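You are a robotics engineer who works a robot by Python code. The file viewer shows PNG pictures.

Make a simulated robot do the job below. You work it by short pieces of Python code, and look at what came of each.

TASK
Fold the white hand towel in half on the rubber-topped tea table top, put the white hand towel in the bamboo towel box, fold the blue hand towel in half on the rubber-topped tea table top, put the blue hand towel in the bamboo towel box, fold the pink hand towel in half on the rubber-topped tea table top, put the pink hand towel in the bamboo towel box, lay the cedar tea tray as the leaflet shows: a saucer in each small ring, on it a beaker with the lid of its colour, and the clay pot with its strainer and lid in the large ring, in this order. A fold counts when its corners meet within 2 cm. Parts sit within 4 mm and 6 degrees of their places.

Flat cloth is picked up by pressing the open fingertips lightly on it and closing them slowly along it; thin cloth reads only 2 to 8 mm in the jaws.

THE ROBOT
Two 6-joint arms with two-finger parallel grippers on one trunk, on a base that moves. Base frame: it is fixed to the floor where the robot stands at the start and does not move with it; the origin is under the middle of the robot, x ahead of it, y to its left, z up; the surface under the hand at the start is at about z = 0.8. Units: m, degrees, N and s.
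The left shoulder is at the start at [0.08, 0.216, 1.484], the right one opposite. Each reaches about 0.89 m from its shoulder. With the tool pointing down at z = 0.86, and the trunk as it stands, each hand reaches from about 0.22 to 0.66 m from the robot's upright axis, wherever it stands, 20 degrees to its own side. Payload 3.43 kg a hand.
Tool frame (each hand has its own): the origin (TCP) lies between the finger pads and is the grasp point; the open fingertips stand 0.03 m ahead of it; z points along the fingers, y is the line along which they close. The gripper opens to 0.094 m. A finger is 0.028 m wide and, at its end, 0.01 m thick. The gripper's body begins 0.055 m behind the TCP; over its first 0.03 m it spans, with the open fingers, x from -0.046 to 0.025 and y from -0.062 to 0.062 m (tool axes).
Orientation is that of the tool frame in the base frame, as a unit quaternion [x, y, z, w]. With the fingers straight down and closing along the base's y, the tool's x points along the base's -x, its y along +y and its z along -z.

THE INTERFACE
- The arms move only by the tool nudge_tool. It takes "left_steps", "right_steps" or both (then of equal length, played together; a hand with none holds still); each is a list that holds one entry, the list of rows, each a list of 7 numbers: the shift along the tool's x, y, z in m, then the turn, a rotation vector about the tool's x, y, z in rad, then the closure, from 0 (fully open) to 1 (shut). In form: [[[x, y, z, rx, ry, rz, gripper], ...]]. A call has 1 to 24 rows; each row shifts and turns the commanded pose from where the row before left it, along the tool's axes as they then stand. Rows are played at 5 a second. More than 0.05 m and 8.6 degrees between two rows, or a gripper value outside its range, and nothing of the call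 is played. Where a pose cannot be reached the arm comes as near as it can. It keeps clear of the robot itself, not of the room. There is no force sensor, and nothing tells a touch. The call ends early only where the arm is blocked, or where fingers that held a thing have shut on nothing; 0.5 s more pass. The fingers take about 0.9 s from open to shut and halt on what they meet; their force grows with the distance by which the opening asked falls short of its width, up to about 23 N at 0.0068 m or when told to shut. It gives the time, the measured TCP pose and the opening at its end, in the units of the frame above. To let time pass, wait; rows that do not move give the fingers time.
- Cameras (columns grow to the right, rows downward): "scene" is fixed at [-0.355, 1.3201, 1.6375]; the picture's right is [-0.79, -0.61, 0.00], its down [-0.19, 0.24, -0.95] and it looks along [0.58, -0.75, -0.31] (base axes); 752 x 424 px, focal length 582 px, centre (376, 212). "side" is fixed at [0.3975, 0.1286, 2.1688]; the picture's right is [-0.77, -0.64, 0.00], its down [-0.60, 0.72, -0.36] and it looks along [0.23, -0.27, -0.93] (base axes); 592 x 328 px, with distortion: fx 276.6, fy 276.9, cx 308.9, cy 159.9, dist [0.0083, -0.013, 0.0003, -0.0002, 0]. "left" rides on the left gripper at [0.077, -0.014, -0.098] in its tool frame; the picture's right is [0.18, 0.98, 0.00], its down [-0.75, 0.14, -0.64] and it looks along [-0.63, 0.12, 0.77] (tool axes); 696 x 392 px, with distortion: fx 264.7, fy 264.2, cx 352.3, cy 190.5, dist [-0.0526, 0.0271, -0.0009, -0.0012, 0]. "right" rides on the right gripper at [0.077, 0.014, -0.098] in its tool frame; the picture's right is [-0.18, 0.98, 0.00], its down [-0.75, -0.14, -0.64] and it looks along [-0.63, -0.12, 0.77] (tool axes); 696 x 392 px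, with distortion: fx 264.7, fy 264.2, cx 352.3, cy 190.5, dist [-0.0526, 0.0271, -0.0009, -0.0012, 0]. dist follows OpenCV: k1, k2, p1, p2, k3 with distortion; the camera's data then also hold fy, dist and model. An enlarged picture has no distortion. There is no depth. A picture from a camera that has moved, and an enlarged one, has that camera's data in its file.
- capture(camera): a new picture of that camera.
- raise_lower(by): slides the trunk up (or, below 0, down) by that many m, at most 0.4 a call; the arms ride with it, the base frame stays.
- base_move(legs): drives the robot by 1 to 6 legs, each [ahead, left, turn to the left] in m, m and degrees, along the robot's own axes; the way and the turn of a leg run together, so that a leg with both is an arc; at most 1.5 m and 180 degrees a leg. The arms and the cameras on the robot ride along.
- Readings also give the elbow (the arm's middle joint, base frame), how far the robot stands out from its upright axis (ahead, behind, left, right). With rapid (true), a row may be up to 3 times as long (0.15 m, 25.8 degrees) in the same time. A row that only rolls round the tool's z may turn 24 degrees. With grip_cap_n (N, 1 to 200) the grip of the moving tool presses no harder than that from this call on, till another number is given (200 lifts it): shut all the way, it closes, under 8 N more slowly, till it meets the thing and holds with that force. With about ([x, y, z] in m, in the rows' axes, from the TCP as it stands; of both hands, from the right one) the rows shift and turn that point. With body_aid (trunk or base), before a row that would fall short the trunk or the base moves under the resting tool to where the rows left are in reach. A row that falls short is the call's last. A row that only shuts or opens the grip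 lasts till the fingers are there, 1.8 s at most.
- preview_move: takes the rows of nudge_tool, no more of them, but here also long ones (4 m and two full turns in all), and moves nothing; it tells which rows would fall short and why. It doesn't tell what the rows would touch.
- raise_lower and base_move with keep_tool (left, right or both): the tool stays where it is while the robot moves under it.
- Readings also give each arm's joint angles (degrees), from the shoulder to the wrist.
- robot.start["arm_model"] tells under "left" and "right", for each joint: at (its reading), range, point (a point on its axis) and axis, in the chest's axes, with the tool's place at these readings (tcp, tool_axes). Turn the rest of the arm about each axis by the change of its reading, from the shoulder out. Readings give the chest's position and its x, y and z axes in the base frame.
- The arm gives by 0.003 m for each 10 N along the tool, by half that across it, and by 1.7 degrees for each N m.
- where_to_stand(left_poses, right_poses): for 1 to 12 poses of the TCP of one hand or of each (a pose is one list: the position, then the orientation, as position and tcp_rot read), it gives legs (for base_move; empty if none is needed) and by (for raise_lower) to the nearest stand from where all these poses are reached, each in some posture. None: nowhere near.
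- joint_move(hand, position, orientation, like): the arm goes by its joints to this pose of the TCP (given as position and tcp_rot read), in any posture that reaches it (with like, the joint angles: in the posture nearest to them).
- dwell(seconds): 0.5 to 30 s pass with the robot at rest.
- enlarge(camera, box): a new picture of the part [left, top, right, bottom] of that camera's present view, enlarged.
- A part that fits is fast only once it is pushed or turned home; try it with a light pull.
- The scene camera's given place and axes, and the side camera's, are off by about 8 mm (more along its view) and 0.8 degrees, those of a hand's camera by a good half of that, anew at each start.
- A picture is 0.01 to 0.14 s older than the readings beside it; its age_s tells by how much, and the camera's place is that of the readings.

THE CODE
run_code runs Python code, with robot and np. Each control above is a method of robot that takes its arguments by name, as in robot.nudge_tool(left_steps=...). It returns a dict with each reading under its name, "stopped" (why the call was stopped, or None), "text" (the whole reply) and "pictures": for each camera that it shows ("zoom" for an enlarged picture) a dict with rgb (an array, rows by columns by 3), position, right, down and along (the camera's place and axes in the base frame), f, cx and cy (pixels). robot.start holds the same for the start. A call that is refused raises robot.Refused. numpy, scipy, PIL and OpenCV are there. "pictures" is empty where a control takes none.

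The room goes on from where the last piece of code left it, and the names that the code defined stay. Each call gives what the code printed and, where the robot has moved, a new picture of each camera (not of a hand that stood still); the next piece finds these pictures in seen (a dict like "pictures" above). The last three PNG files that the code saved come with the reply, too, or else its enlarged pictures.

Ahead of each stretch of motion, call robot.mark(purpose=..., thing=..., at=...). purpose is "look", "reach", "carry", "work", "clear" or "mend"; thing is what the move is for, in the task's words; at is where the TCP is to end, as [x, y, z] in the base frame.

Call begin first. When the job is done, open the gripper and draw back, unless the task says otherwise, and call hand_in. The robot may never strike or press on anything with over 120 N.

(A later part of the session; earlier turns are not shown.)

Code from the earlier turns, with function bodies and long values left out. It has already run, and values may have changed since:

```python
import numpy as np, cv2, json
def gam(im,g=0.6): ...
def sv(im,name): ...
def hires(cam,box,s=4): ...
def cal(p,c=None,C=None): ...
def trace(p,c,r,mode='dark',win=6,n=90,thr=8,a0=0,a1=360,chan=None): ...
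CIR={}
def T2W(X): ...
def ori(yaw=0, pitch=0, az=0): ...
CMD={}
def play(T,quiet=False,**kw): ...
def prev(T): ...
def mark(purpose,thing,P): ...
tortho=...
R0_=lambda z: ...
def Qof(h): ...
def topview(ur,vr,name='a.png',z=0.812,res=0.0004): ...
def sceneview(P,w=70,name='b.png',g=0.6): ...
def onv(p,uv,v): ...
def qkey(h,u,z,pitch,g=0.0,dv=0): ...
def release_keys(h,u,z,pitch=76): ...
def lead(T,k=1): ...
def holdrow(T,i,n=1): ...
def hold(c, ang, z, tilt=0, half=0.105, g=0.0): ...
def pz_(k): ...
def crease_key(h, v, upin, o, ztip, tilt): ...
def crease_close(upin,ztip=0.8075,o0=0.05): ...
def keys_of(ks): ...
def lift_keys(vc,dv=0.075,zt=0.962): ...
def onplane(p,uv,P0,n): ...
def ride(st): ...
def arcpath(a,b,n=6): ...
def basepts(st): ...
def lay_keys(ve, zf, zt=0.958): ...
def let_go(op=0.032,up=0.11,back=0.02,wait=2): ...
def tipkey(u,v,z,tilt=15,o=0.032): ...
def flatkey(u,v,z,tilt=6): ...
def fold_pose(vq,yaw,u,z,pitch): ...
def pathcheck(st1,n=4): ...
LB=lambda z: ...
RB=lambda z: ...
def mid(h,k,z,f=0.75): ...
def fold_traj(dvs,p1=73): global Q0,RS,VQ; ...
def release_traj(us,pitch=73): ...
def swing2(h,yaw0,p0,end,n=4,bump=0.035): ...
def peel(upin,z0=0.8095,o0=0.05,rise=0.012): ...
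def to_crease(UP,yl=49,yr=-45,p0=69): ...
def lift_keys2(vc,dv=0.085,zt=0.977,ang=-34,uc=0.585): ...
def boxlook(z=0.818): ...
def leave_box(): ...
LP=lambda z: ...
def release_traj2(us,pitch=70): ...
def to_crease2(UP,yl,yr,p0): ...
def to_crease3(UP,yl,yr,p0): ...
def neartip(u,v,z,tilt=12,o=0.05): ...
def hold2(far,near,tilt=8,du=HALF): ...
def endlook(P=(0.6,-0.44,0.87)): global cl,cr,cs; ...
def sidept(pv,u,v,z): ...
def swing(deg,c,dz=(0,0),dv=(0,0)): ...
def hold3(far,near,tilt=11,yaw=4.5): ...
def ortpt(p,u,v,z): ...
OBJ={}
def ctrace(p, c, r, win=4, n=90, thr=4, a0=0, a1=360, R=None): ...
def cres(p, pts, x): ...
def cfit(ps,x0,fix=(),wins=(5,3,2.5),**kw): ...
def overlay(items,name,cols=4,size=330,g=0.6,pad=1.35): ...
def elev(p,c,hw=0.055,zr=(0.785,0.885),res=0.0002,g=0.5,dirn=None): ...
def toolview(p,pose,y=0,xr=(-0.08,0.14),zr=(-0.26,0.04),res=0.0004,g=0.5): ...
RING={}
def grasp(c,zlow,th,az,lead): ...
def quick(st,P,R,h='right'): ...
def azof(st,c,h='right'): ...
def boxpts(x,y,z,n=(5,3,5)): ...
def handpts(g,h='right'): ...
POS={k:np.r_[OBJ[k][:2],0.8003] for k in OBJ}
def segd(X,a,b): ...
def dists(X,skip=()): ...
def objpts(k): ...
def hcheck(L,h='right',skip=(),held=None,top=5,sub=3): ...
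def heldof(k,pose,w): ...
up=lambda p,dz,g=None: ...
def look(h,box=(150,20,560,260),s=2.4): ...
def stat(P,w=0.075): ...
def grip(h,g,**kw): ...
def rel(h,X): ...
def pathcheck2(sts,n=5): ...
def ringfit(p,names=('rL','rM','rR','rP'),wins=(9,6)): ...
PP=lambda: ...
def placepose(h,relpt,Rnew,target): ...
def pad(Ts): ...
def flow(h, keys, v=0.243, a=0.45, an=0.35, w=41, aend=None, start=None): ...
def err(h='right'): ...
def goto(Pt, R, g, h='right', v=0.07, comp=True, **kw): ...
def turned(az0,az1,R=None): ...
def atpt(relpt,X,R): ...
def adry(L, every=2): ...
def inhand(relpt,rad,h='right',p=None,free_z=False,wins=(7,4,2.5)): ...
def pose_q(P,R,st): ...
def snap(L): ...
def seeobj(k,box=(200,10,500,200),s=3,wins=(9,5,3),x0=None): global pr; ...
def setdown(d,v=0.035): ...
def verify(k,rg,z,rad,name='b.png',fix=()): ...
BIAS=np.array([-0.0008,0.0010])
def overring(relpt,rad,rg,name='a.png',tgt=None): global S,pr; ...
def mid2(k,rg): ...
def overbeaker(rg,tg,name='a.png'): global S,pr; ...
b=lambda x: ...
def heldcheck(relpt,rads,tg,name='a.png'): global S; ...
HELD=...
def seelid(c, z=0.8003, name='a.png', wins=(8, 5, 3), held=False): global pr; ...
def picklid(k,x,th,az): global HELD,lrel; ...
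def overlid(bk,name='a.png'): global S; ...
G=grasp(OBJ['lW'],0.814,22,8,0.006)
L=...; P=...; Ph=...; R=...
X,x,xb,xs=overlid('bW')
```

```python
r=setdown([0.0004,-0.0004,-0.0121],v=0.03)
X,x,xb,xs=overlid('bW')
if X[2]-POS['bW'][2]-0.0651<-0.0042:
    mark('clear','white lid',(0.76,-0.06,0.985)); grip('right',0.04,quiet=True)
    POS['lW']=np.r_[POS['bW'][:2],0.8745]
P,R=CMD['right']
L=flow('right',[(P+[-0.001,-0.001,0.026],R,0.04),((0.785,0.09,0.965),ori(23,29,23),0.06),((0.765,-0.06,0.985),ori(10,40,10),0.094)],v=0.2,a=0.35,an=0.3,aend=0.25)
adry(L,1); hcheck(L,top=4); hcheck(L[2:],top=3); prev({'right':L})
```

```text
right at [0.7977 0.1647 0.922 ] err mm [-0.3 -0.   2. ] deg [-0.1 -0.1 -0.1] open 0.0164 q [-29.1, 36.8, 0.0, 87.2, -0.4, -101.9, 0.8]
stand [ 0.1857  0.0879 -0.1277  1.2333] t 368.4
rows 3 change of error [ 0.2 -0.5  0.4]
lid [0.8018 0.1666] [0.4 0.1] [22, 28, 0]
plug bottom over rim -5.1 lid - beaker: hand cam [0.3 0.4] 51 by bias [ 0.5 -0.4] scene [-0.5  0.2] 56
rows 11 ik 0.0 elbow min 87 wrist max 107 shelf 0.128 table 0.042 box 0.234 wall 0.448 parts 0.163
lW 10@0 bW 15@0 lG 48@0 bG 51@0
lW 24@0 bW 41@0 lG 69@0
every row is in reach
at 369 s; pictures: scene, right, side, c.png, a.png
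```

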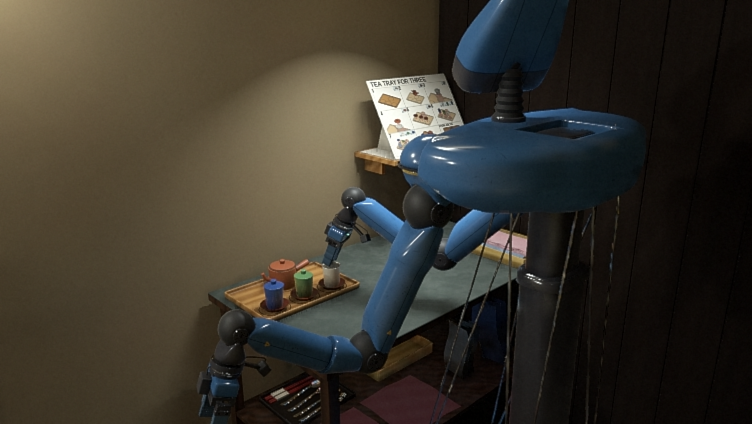

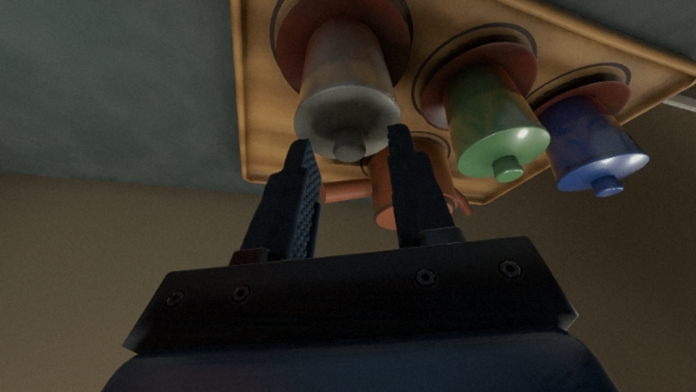

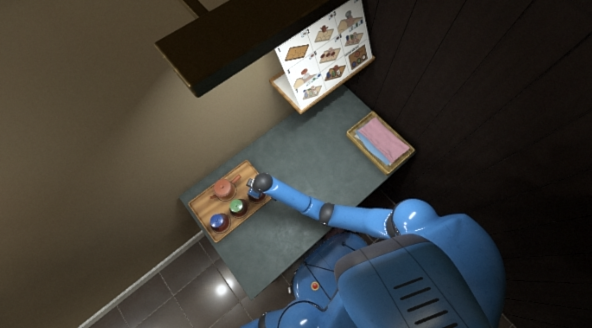

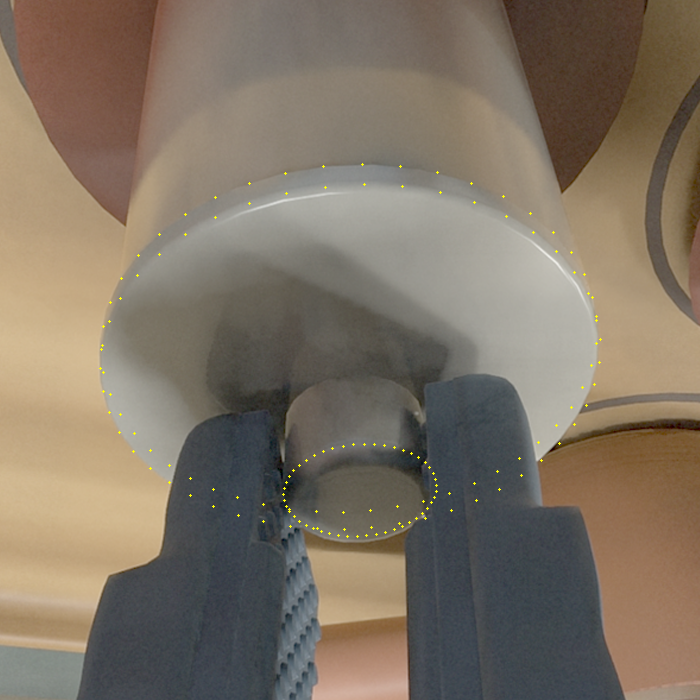

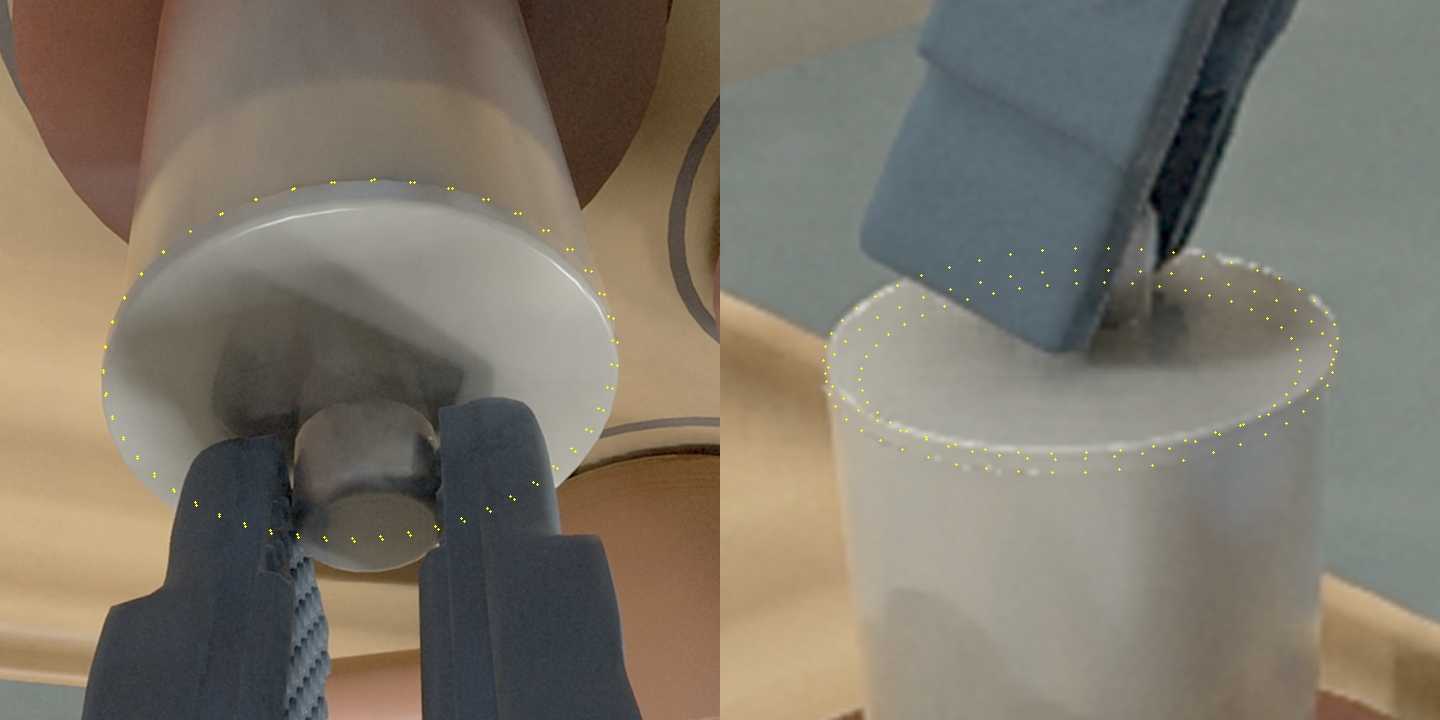

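```python
mark('clear','white lid',L[-1][0])
r=play({'right':snap(L)})
scF=cal(hires('scene',[220,240,370,330],6)); sdF=cal(hires('side',[185,155,280,245],6))
R2={}
for k in RING:
    o=[]
    for p in(scF,sdF):
        try:
            cc,rr=T2W(np.r_[RING[k],0.8077]),CIR[k][3]; pts=trace(p,cc,rr,'dark',5); x,_=np.r_[RING[k],0.8077,rr],None
            e=cres(p,pts,x); o.append((len(pts),round(float(np.median(abs(e))),2)))
        except Exception as ex: o.append(None)
    print(k,'ring px residual',o)
it=[]
for k,rg,z,rad,fx in[('sA','rL',0.8222,0.044,(2,3)),('sB','rM',0.8222,0.044,(2,3)),('sC','rR',0.8222,0.044,(2,3)),('lB','rL',0.8827,0.0294,(3,)),('lG','rM',0.8827,0.0294,(3,)),('lW','rR',0.8827,0.0294,(3,)),('lP','rP',0.8793,0.040,(3,)),('str','rP',0.8763,0.043,(2,3))]:
    x,inl=cfit([scF,sdF],np.r_[POS[k][:2],z,rad],fix=fx,wins=(2.5,2)); print(k,'off ring mm',((x[:2]-RING[rg])*1000).round(1),'z',x[2].round(4),[len(i) for i in inl])
sv(gam(scF['rgb'],0.7),'a.png')
sv(tortho(sdF,0.86,(0.70,1.0),(0.07,0.48),0.0005),'b.png')
pv=topview((0.44,0.77),(-0.62,-0.385),'c.png',z=0.835,res=0.0003)
```

```text
right at [ 0.7653 -0.0604  0.9863] err mm [ 0.3 -0.4  1.3] deg [0.  0.1 0.3] open 0.0936 q [-6.9, 20.2, 0.0, 124.6, 2.3, -104.8, -2.1]
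stand [ 0.1856  0.0878 -0.1277  1.2333] t 372.1
rL ring px residual [(32, 0.14), (39, 0.15)]
rM ring px residual [(21, 0.09), (25, 0.23)]
rR ring px residual [(20, 0.18), (13, 0.24)]
numpy/_core/fromnumeric.py:3860: RuntimeWarning: Mean of empty slice.
  return _methods._mean(a, axis=axis, dtype=dtype,
numpy/_core/_methods.py:144: RuntimeWarning: invalid value encountered in scalar divide
  ret = ret.dtype.type(ret / rcount)
rP ring px residual [(0, nan), (53, 0.17)]
sA off ring mm [ 1.2 -0.5] z 0.8222 [66, 53]
sB off ring mm [-0.3 -0.2] z 0.8222 [67, 45]
sC off ring mm [-0.9  0.3] z 0.8222 [70, 44]
lB off ring mm [ 0.8 -1.8] z 0.8821 [81, 90]
lG off ring mm [-1. -0.] z 0.8821 [88, 90]
lW off ring mm [-0.7 -0.6] z 0.8822 [86, 90]
lP off ring mm [ 0.8 -1.7] z 0.8789 [84, 87]
str off ring mm [ 0.7 -1.2] z 0.8763 [47, 55]
at 372 s; pictures: scene, right, side, a.png, b.png, c.png
```

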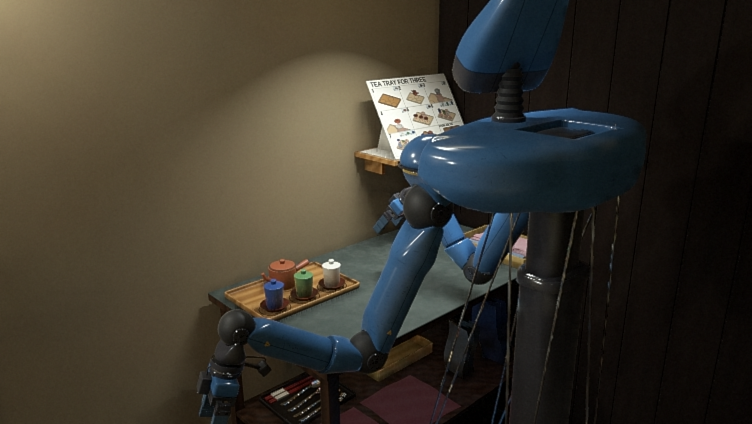

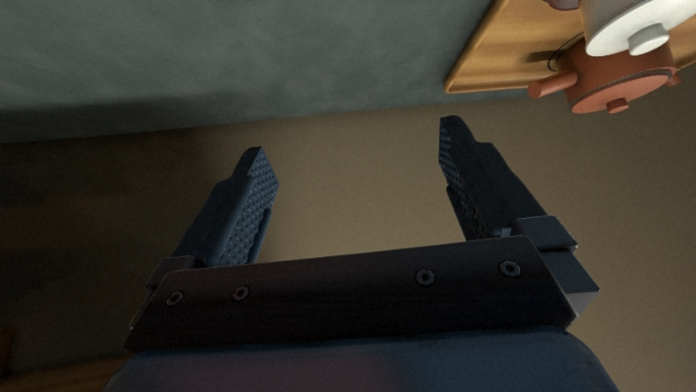

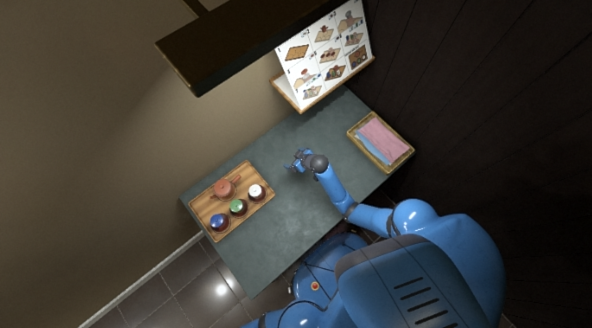

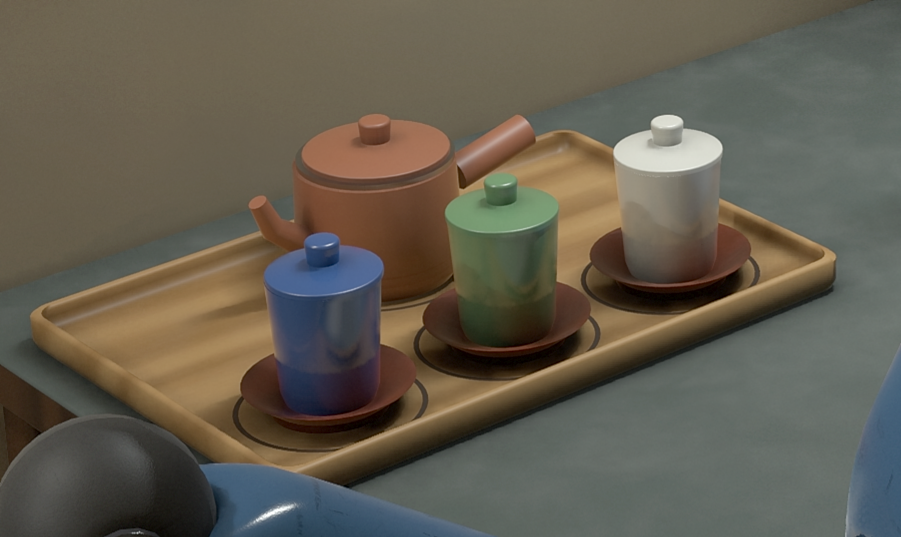

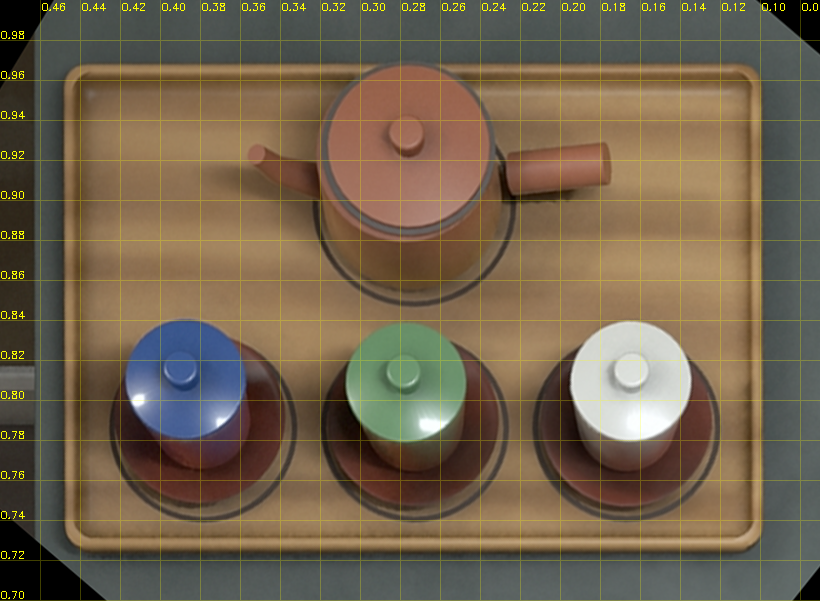

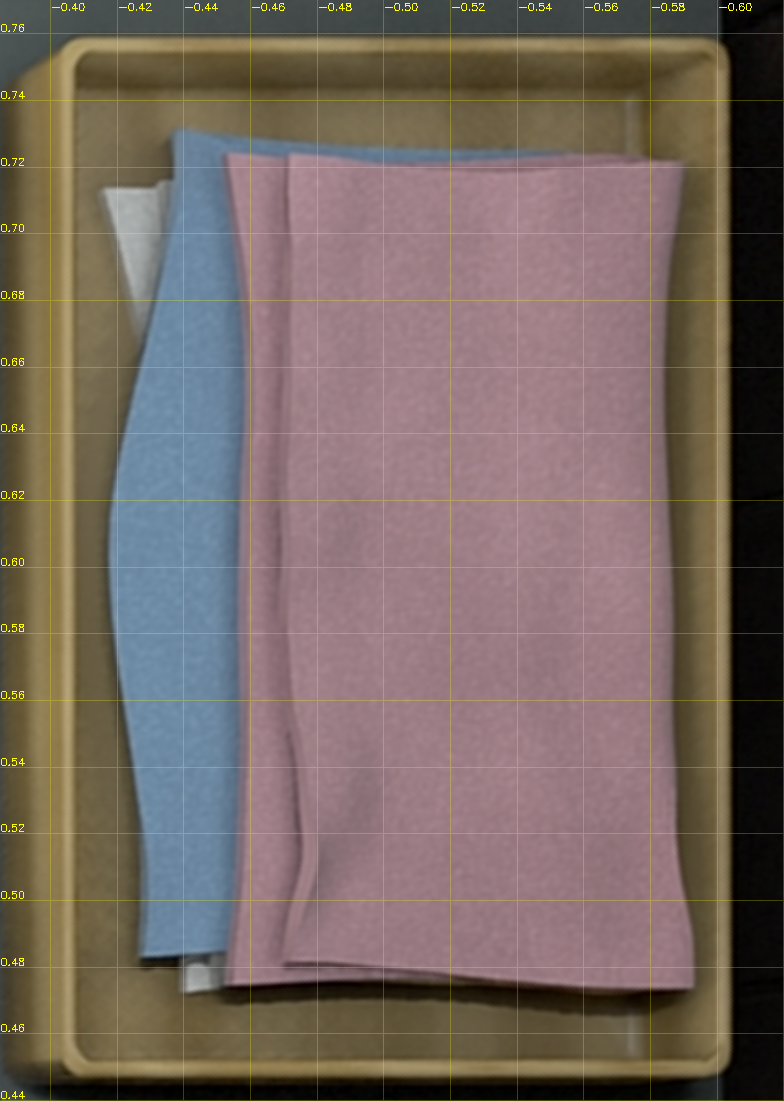

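Request:
hand_in()

```text
Handed in.
```

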